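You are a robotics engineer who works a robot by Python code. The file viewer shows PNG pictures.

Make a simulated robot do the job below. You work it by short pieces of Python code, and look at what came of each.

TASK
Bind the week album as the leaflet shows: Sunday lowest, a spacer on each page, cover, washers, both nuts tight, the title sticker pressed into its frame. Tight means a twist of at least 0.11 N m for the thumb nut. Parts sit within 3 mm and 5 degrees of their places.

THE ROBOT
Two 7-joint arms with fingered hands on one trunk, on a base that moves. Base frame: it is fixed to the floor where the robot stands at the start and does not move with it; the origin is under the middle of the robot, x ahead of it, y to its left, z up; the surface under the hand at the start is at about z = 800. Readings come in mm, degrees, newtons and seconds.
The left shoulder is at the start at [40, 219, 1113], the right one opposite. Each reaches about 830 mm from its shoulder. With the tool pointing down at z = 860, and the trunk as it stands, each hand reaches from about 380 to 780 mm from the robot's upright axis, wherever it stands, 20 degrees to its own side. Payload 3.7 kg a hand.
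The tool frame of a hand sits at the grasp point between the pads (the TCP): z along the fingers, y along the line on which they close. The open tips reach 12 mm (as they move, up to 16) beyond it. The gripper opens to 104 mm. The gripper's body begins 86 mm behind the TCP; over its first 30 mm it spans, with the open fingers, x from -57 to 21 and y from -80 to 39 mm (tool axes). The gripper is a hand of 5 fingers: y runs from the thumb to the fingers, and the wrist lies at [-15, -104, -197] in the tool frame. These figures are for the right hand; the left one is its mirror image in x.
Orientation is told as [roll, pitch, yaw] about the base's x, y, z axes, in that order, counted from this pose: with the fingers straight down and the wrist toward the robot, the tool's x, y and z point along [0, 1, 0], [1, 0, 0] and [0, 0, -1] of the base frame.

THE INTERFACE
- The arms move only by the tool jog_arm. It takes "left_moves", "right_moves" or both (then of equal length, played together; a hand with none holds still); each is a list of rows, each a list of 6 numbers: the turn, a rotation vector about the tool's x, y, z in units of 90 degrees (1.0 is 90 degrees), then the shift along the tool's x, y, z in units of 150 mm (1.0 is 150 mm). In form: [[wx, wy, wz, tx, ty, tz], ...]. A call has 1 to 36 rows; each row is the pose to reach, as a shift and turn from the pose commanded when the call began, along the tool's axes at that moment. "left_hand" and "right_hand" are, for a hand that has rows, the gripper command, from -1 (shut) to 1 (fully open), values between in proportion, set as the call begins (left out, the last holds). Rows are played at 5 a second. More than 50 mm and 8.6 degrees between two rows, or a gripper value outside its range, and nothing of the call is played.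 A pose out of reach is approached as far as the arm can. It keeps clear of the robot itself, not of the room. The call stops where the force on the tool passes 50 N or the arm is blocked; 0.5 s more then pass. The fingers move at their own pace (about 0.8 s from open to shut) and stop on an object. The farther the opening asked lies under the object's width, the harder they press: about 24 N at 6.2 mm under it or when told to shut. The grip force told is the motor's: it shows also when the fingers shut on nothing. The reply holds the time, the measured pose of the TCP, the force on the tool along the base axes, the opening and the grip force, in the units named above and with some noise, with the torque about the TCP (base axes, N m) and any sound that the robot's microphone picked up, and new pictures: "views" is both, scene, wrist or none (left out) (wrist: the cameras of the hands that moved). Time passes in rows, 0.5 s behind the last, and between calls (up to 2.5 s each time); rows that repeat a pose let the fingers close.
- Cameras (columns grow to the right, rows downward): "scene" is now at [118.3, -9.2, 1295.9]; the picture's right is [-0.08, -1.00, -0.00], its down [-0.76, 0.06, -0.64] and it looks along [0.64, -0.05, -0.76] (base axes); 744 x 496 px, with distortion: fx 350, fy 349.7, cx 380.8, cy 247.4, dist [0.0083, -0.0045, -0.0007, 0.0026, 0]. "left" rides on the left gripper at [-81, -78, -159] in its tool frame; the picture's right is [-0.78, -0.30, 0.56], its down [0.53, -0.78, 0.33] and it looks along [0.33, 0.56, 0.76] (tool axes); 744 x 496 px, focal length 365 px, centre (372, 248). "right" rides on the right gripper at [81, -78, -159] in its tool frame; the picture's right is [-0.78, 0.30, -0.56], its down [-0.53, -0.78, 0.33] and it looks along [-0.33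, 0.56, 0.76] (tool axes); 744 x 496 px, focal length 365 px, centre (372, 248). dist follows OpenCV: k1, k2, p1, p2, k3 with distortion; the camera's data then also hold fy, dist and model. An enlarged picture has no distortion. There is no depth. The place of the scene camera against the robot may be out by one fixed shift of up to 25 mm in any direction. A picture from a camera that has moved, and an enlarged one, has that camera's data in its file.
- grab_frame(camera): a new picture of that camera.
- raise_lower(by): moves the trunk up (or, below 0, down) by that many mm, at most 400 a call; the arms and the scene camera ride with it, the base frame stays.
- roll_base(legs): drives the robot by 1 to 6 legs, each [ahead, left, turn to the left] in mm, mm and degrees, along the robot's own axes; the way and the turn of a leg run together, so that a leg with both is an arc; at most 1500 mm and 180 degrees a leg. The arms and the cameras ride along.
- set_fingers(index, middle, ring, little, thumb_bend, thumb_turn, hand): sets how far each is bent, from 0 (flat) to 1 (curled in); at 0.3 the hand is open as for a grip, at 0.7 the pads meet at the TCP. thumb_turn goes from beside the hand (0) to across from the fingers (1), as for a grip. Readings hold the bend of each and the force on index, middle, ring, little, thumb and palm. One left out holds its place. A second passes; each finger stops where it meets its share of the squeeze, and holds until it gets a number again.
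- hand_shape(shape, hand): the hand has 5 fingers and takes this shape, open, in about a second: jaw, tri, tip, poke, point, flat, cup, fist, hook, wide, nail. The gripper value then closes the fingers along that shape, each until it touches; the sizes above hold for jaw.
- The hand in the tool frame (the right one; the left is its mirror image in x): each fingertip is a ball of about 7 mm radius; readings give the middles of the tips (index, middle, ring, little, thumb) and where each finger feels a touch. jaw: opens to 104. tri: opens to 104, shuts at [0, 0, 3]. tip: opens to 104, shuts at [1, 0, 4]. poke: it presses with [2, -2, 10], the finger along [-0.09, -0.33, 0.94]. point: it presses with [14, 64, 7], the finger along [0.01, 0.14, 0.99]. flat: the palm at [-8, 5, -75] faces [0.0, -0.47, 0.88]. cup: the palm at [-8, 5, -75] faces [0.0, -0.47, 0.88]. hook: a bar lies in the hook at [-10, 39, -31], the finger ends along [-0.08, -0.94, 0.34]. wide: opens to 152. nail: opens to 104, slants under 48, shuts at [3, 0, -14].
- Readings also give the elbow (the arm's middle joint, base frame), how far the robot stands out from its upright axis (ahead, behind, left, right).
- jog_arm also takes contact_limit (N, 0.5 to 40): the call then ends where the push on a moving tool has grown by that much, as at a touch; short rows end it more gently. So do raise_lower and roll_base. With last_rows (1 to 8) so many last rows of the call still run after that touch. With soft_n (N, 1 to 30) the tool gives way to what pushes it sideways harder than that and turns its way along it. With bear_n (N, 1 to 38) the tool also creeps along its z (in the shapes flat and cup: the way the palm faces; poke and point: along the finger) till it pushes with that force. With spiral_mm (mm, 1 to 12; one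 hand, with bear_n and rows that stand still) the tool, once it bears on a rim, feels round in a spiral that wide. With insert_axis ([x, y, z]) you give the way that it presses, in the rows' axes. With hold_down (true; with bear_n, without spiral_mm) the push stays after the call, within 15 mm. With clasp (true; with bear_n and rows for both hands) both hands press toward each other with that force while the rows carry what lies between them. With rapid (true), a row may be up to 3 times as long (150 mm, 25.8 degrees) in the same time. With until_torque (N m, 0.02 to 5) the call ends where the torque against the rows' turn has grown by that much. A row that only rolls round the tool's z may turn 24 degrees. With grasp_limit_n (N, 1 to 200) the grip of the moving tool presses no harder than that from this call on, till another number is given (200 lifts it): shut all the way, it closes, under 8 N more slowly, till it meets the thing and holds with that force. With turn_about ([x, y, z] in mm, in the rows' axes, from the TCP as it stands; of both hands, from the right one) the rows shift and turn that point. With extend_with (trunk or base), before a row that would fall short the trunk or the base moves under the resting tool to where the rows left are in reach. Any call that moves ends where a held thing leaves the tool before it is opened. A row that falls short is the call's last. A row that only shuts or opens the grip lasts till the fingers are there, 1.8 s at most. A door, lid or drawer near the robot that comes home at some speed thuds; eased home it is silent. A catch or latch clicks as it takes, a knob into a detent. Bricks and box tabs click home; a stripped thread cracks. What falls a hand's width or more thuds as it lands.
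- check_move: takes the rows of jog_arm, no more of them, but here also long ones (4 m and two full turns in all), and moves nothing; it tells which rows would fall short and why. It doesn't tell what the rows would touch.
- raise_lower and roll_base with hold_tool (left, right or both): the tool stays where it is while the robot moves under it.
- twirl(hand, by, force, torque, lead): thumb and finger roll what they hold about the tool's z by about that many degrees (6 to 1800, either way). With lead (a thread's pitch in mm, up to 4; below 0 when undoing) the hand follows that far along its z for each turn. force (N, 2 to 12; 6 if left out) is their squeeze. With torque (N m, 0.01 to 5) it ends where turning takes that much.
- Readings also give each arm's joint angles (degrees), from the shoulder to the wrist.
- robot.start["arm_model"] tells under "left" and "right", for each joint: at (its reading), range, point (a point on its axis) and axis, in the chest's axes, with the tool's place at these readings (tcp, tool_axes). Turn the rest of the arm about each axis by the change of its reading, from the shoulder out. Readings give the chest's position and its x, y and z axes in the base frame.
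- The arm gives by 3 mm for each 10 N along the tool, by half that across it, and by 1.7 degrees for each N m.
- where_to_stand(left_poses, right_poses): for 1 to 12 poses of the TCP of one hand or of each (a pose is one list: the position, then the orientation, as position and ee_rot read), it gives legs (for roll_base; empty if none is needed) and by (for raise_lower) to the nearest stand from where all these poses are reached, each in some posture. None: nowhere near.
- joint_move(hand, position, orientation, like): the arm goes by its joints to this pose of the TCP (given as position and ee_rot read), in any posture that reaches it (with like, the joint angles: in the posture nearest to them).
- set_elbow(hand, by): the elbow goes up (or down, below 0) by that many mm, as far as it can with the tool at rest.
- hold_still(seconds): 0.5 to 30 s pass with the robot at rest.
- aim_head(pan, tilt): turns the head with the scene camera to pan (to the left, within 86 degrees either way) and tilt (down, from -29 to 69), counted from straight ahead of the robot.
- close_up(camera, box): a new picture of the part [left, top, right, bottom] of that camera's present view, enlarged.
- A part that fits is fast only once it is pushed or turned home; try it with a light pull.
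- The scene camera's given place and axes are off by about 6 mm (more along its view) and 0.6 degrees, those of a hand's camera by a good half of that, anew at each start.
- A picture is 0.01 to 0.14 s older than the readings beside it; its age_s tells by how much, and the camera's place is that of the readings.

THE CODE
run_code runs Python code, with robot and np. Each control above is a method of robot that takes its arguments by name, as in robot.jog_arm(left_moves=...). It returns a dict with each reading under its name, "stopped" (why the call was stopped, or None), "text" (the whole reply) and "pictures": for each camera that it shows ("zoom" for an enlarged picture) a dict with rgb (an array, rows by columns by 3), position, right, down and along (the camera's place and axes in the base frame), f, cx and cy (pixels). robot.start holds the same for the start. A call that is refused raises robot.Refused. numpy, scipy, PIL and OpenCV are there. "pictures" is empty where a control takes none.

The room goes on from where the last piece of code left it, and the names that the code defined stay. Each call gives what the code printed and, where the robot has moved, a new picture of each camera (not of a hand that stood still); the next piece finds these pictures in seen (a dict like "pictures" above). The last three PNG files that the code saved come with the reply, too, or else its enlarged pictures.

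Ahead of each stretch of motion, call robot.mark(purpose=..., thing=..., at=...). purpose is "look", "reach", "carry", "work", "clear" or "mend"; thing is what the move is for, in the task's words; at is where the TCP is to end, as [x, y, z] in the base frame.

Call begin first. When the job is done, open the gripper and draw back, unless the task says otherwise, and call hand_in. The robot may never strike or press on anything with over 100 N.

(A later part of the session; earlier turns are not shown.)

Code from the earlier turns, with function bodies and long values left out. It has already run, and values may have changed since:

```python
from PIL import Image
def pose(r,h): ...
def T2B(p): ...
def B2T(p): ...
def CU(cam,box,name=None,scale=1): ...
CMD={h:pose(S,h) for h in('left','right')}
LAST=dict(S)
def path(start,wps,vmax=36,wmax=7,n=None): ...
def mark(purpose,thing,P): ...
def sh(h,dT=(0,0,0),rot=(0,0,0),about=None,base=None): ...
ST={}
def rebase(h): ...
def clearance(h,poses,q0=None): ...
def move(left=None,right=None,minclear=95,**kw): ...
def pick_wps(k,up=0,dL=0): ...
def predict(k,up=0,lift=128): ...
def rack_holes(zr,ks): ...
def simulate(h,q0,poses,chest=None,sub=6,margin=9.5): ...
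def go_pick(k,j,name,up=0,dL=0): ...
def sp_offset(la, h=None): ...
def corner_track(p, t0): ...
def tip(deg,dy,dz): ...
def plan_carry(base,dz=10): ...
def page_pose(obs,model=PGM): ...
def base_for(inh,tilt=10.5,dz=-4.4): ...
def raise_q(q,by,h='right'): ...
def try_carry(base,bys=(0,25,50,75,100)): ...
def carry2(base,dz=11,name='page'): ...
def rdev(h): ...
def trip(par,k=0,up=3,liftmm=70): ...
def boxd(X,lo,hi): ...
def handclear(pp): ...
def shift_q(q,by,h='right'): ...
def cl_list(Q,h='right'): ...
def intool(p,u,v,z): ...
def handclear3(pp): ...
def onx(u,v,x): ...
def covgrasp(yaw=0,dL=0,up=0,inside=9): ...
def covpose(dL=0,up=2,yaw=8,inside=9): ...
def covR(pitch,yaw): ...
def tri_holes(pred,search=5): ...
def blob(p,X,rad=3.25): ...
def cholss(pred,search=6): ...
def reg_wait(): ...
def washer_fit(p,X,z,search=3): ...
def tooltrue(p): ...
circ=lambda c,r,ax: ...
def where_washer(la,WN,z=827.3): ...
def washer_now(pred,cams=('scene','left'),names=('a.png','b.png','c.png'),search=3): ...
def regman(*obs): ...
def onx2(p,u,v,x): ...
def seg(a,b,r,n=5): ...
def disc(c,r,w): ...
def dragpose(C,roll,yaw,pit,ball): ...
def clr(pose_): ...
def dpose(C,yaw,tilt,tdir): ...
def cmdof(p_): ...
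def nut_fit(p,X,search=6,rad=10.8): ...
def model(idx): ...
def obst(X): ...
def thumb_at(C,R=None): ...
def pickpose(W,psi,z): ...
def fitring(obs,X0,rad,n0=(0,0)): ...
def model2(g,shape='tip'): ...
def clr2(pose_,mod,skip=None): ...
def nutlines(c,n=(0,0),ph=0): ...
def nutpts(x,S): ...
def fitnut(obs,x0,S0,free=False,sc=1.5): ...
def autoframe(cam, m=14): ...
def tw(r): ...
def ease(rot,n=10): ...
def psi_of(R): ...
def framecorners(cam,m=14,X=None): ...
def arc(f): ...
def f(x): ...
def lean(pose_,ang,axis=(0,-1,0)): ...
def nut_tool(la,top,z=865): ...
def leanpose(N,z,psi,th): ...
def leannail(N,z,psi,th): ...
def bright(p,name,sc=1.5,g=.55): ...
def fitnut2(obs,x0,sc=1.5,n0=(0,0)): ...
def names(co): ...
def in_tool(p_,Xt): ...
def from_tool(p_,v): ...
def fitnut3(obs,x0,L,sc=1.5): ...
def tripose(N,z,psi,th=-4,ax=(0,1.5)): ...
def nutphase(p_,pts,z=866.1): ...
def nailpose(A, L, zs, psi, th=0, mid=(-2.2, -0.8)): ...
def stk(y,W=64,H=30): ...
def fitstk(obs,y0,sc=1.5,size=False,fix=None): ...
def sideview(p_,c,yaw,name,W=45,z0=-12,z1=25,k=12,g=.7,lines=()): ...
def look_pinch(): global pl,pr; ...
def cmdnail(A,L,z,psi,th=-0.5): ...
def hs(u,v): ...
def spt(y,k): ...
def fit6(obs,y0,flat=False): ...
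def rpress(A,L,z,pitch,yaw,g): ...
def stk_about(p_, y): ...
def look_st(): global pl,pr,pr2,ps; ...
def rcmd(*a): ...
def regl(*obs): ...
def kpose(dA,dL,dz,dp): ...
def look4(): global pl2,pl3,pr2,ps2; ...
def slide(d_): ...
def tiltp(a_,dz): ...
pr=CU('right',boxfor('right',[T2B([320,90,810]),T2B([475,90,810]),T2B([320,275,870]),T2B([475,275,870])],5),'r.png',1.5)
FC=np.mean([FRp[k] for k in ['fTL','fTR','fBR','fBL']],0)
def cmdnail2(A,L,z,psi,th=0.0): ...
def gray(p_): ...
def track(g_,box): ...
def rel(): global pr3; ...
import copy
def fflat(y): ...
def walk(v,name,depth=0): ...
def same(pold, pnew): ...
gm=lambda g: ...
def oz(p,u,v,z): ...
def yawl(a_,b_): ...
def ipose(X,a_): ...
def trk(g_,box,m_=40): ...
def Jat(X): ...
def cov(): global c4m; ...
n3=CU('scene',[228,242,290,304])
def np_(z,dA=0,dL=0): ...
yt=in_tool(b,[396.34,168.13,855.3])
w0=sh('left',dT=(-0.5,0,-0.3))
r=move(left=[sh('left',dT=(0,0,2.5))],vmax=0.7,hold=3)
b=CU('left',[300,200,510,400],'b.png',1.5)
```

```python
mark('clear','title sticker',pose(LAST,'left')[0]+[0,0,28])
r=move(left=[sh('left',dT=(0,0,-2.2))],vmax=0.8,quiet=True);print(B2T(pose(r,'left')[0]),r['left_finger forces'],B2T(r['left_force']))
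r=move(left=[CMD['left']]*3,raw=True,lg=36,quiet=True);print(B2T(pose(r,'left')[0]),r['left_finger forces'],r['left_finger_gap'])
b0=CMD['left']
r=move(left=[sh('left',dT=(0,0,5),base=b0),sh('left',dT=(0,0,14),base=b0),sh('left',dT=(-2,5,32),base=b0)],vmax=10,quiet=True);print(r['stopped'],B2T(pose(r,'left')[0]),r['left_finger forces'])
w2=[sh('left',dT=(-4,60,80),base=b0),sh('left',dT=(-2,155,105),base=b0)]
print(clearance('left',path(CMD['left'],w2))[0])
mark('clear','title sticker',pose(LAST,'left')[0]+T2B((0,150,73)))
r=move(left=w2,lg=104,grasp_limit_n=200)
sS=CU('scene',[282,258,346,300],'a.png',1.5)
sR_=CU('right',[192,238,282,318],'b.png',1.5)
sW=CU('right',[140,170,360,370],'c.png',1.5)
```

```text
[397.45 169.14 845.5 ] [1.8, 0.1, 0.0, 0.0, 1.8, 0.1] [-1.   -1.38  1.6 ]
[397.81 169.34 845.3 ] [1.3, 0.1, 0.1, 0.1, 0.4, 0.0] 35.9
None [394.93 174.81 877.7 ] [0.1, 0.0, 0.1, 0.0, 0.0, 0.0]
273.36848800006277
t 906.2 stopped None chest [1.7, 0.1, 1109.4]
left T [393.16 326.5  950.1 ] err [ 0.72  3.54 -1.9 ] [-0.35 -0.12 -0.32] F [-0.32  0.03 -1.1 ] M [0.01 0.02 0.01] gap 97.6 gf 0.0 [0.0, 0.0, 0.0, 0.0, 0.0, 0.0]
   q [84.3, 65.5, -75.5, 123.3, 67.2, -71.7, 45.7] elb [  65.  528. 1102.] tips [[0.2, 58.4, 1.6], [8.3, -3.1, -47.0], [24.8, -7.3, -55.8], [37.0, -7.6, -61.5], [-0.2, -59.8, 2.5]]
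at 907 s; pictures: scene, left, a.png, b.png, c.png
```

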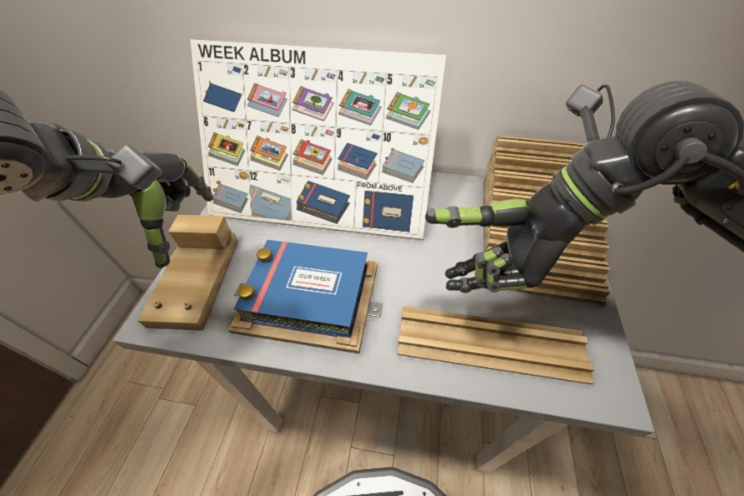

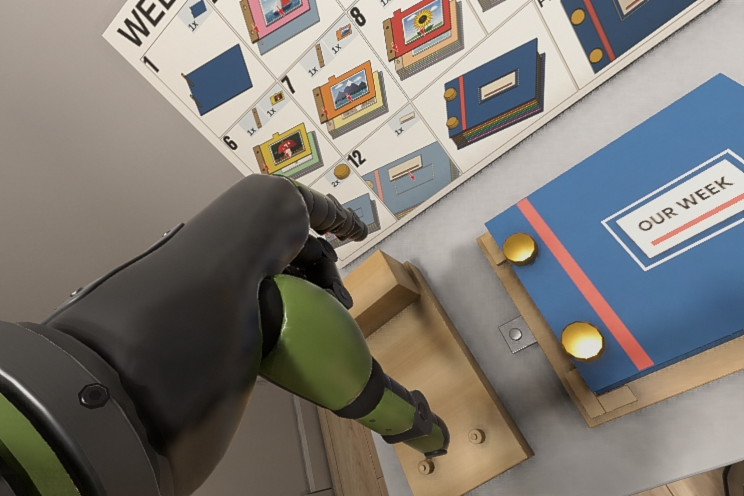

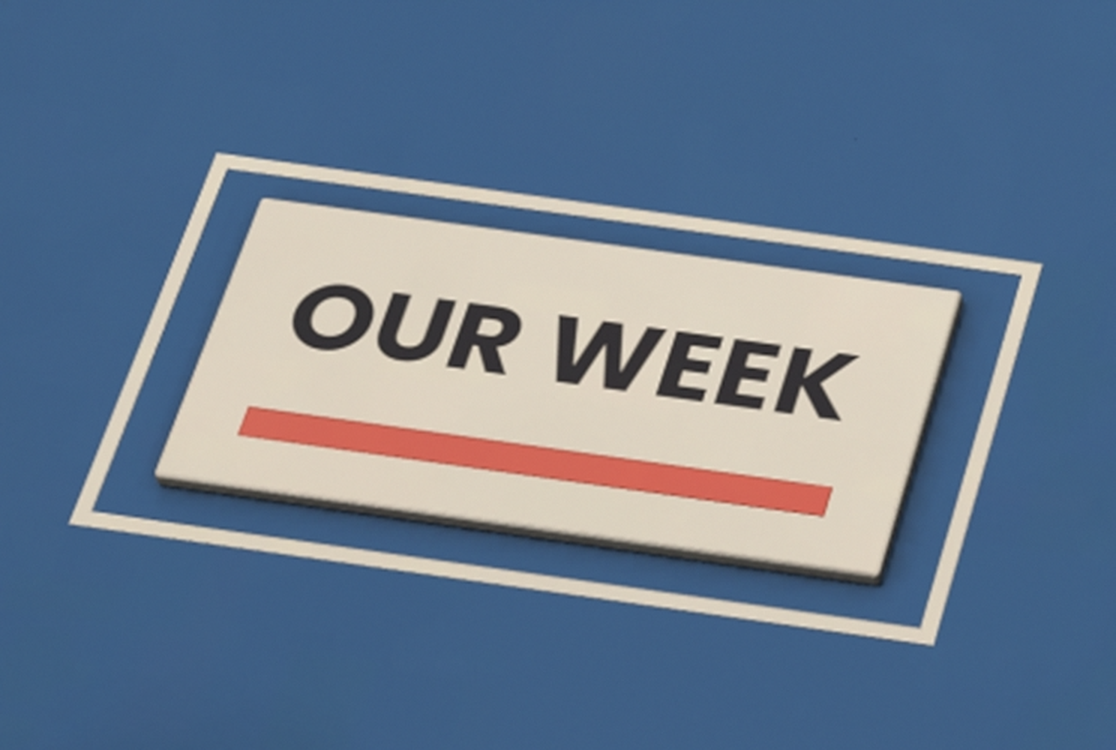

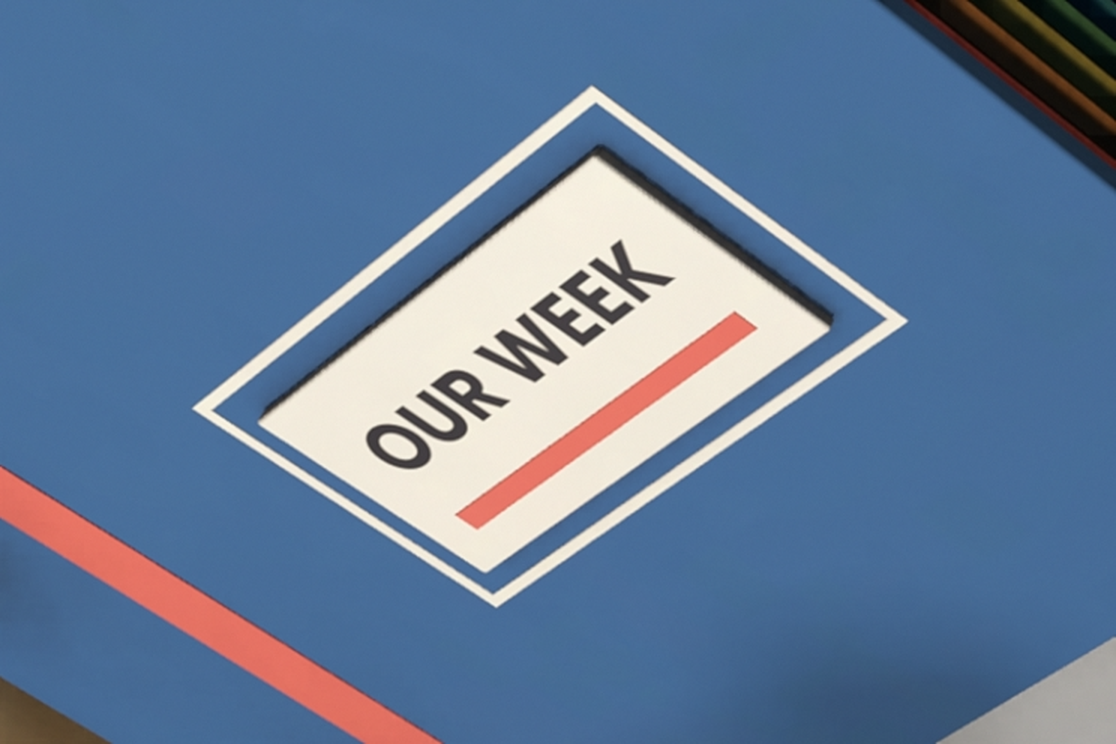

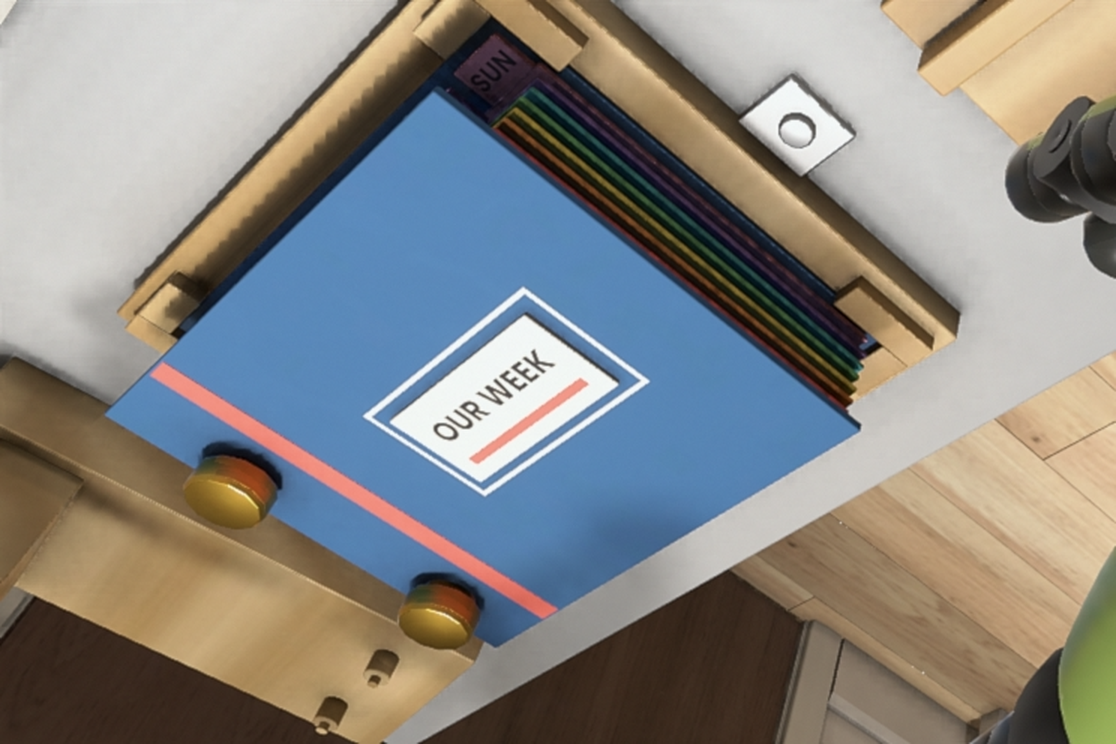

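```python
c1=CU('scene',[325,315,370,345]);bright(c1,'a.png')
c2=CU('scene',[228,300,273,330]);bright(c2,'b.png')
pn3=CU('right',[140,285,240,365]);W3=same(pn3,pr)
Image.fromarray(np.hstack([W3,pn3['rgb']])).save('c.png')
print(cov())
STsave=copy.deepcopy(ST)
regl((sS,'fTL',217,152),(sS,'fTR',1043,263),(sS,'fBR',935,646),(sS,'fBL',68,523))
regl((sR_,'fTL',192,408),(sR_,'fTR',592,85),(sR_,'fBR',909,321),(sR_,'fBL',496,608))
y=fit6([(sS,'FL',262,197),(sS,'FR',961,291),(sS,'NR',879,578),(sS,'NL',155,476),(sS,'rTL',248,406),(sS,'rBL',238,435),(sS,'rTR',833,487),(sS,'rBR',825,517),
 (sR_,'FL',258,421),(sR_,'FR',596,154),(sR_,'NR',831,326),(sR_,'NL',485,574),(sR_,'rTL',455,515),(sR_,'rBL',477,530),(sR_,'rTR',736,311),(sR_,'rBR',758,327)],np.array([*FC[:2],855.3,0,0,0]))
ST.clear();ST.update(STsave)
```

```text
(array([-2.96,  0.22]), array([-1.18,  0.32]), array([1.  , 1.  , 0.95], dtype=float32))
scene [-0.9   0.21  0.71  0.01 -0.    0.08] [-0.  -0.   0.1 -0.  -0.2  0.   0.1  0. ]
right [-1.47  1.59  0.78  0.01  0.05  0.02] [ 0.1 -0.  -0.1  0.  -0.   0.2  0.1 -0.1]
sticker A,L,z,yaw,rollA,pitchL [396.33 167.93 855.3   -0.28   0.04   0.34] rms 0.14 off [-0.18 -0.27  1.7 ]
at 911 s; pictures: a.png, b.png, c.png
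```

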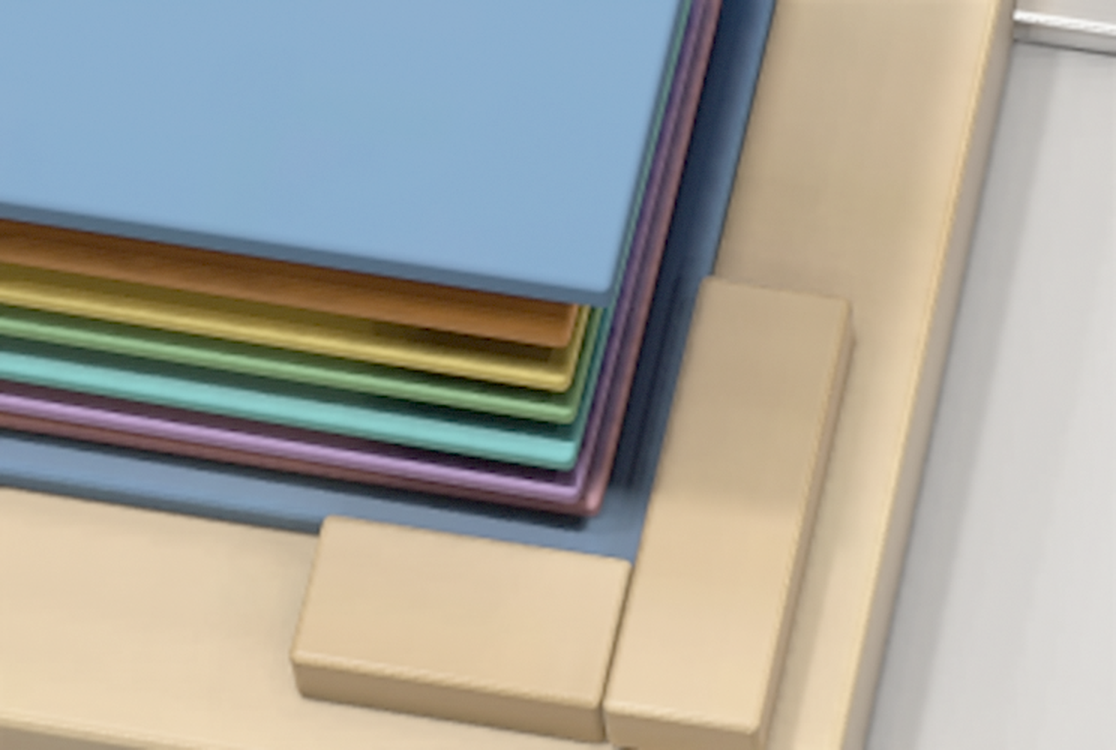

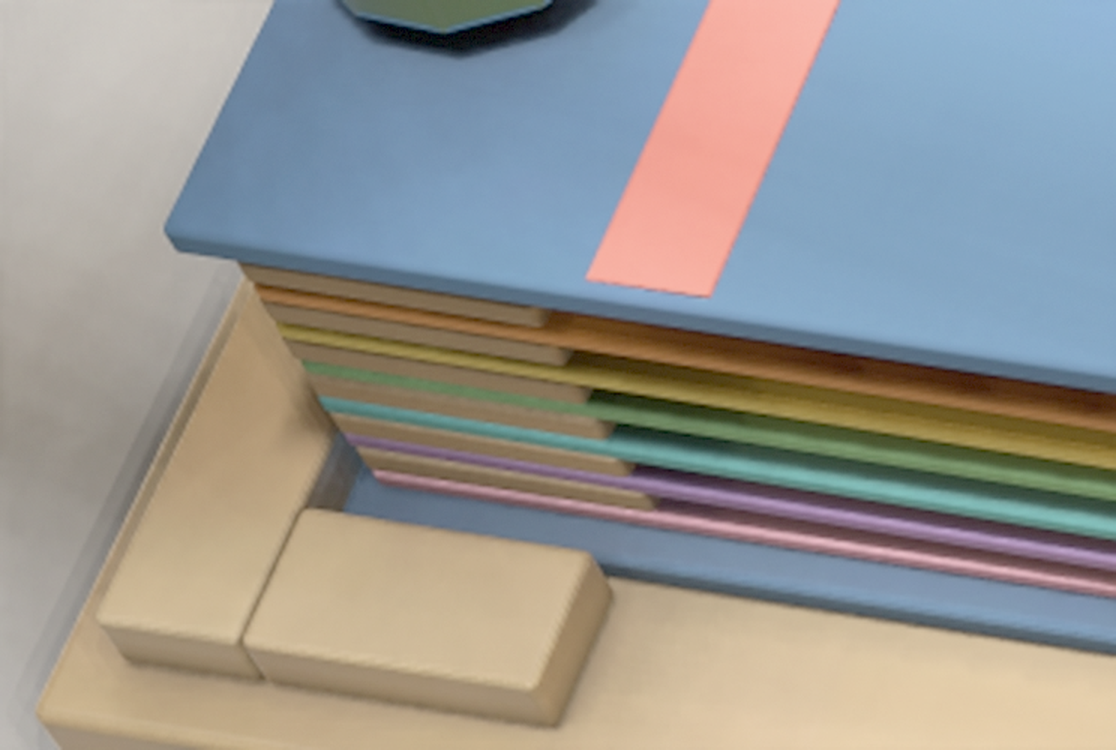

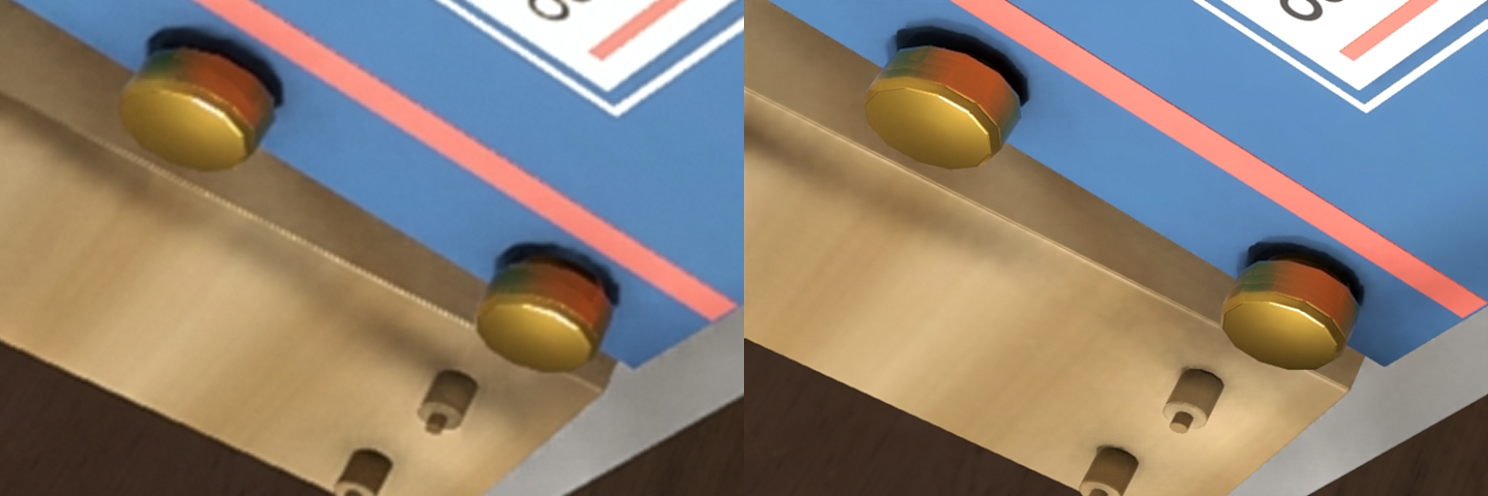

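```python
bL=oz(c2,610,577,814.5);bR=oz(c1,313,532,814.5);print('board',bL.round(1),bR.round(1),round(yawl(bL,bR),2))
yb=yawl(bL,bR)
for nm,z,l,r_ in[('pink',818.3,(376,481),(595,517)),('purple',823,(350,445),(577,505)),('teal',827.6,(324,408),(570,471)),('green',832.3,(306,372),(570,425)),('yellow',837,(283,334),(567,393)),('orange',841.6,(261,297),(567,348)),('cover',850.2,(177,250),(609,306))]:
    a_=oz(c2,*l,z);b_=oz(c1,*r_,z)
    ins=lambda X:X[0]-np.interp(X[1],[0,400],[bR[0]+(bL[0]-bR[0])*(0-bR[1])/(bL[1]-bR[1]),bR[0]+(bL[0]-bR[0])*(400-bR[1])/(bL[1]-bR[1])])
    print(nm,a_.round(1),b_.round(1),'inset',round(ins(a_),1),round(ins(b_),1),'yaw',round(yawl(a_,b_)-yb,2))
n1b=CU('right',[150,278,216,322]);n3b=CU('scene',[228,242,290,304])
Image.fromarray(np.hstack([n3['rgb'][:,100:560],n3b['rgb'][:,100:560]])).resize((1380,750),Image.LANCZOS).save('a.png')
```

```text
board [329.5 250.2 814.5] [329.  119.8 814.5] -0.23
pink [332.  266.2 818.3] [331.1 101.6 818.3] inset 2.4 2.2 yaw -0.08
purple [332.  266.5 823. ] [329.6 102.1 823. ] inset 2.5 0.7 yaw -0.63
teal [332.2 266.8 827.6] [329.6 102.2 827.6] inset 2.6 0.7 yaw -0.65
green [332.3 266.5 832.3] [330.5 102.  832.3] inset 2.7 1.6 yaw -0.38
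yellow [332.4 266.6 837. ] [330.4 101.8 837. ] inset 2.8 1.5 yaw -0.47
orange [332.5 266.6 841.6] [331.1 101.7 841.6] inset 2.9 2.2 yaw -0.24
cover [330.7 268.5 850.2] [330.1  98.2 850.2] inset 1.1 1.2 yaw 0.05
at 913 s; pictures: a.png
```

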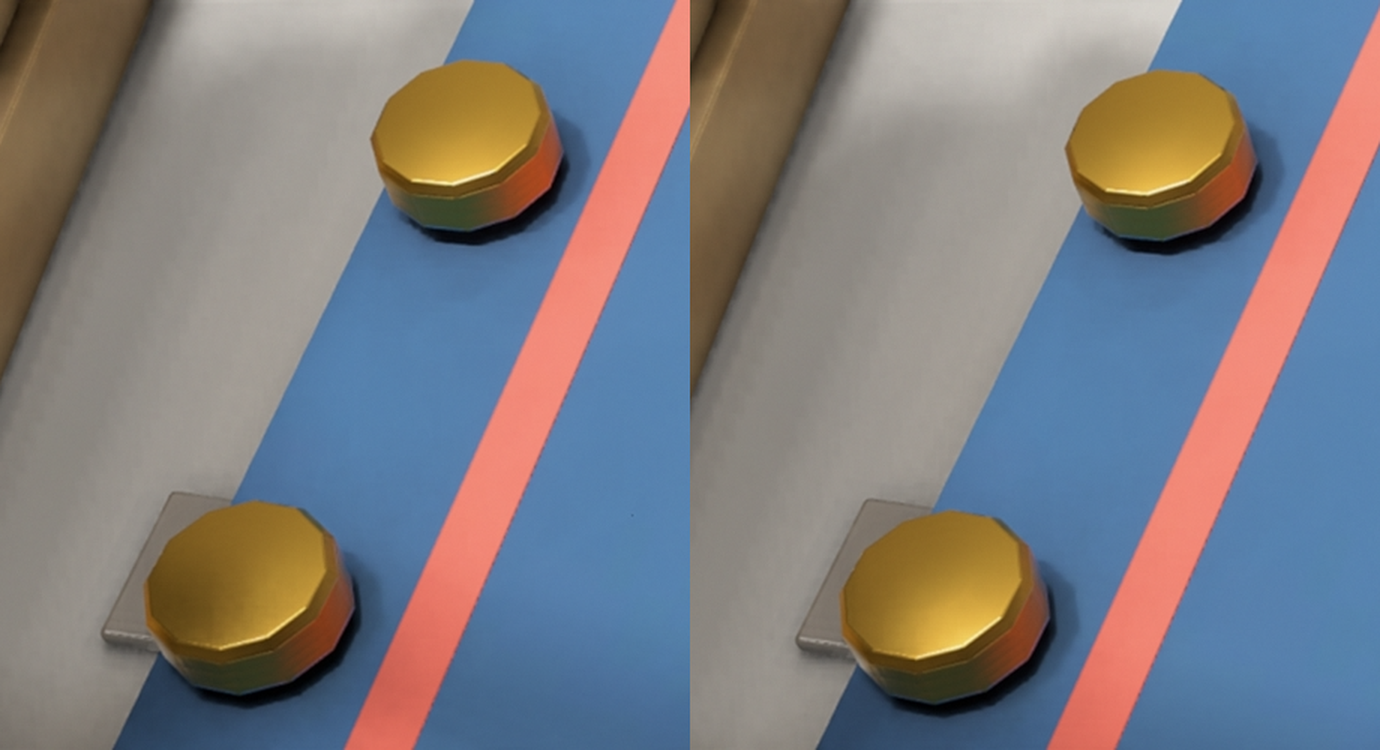

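Request:
hand_in()

```text
Handed in.
```

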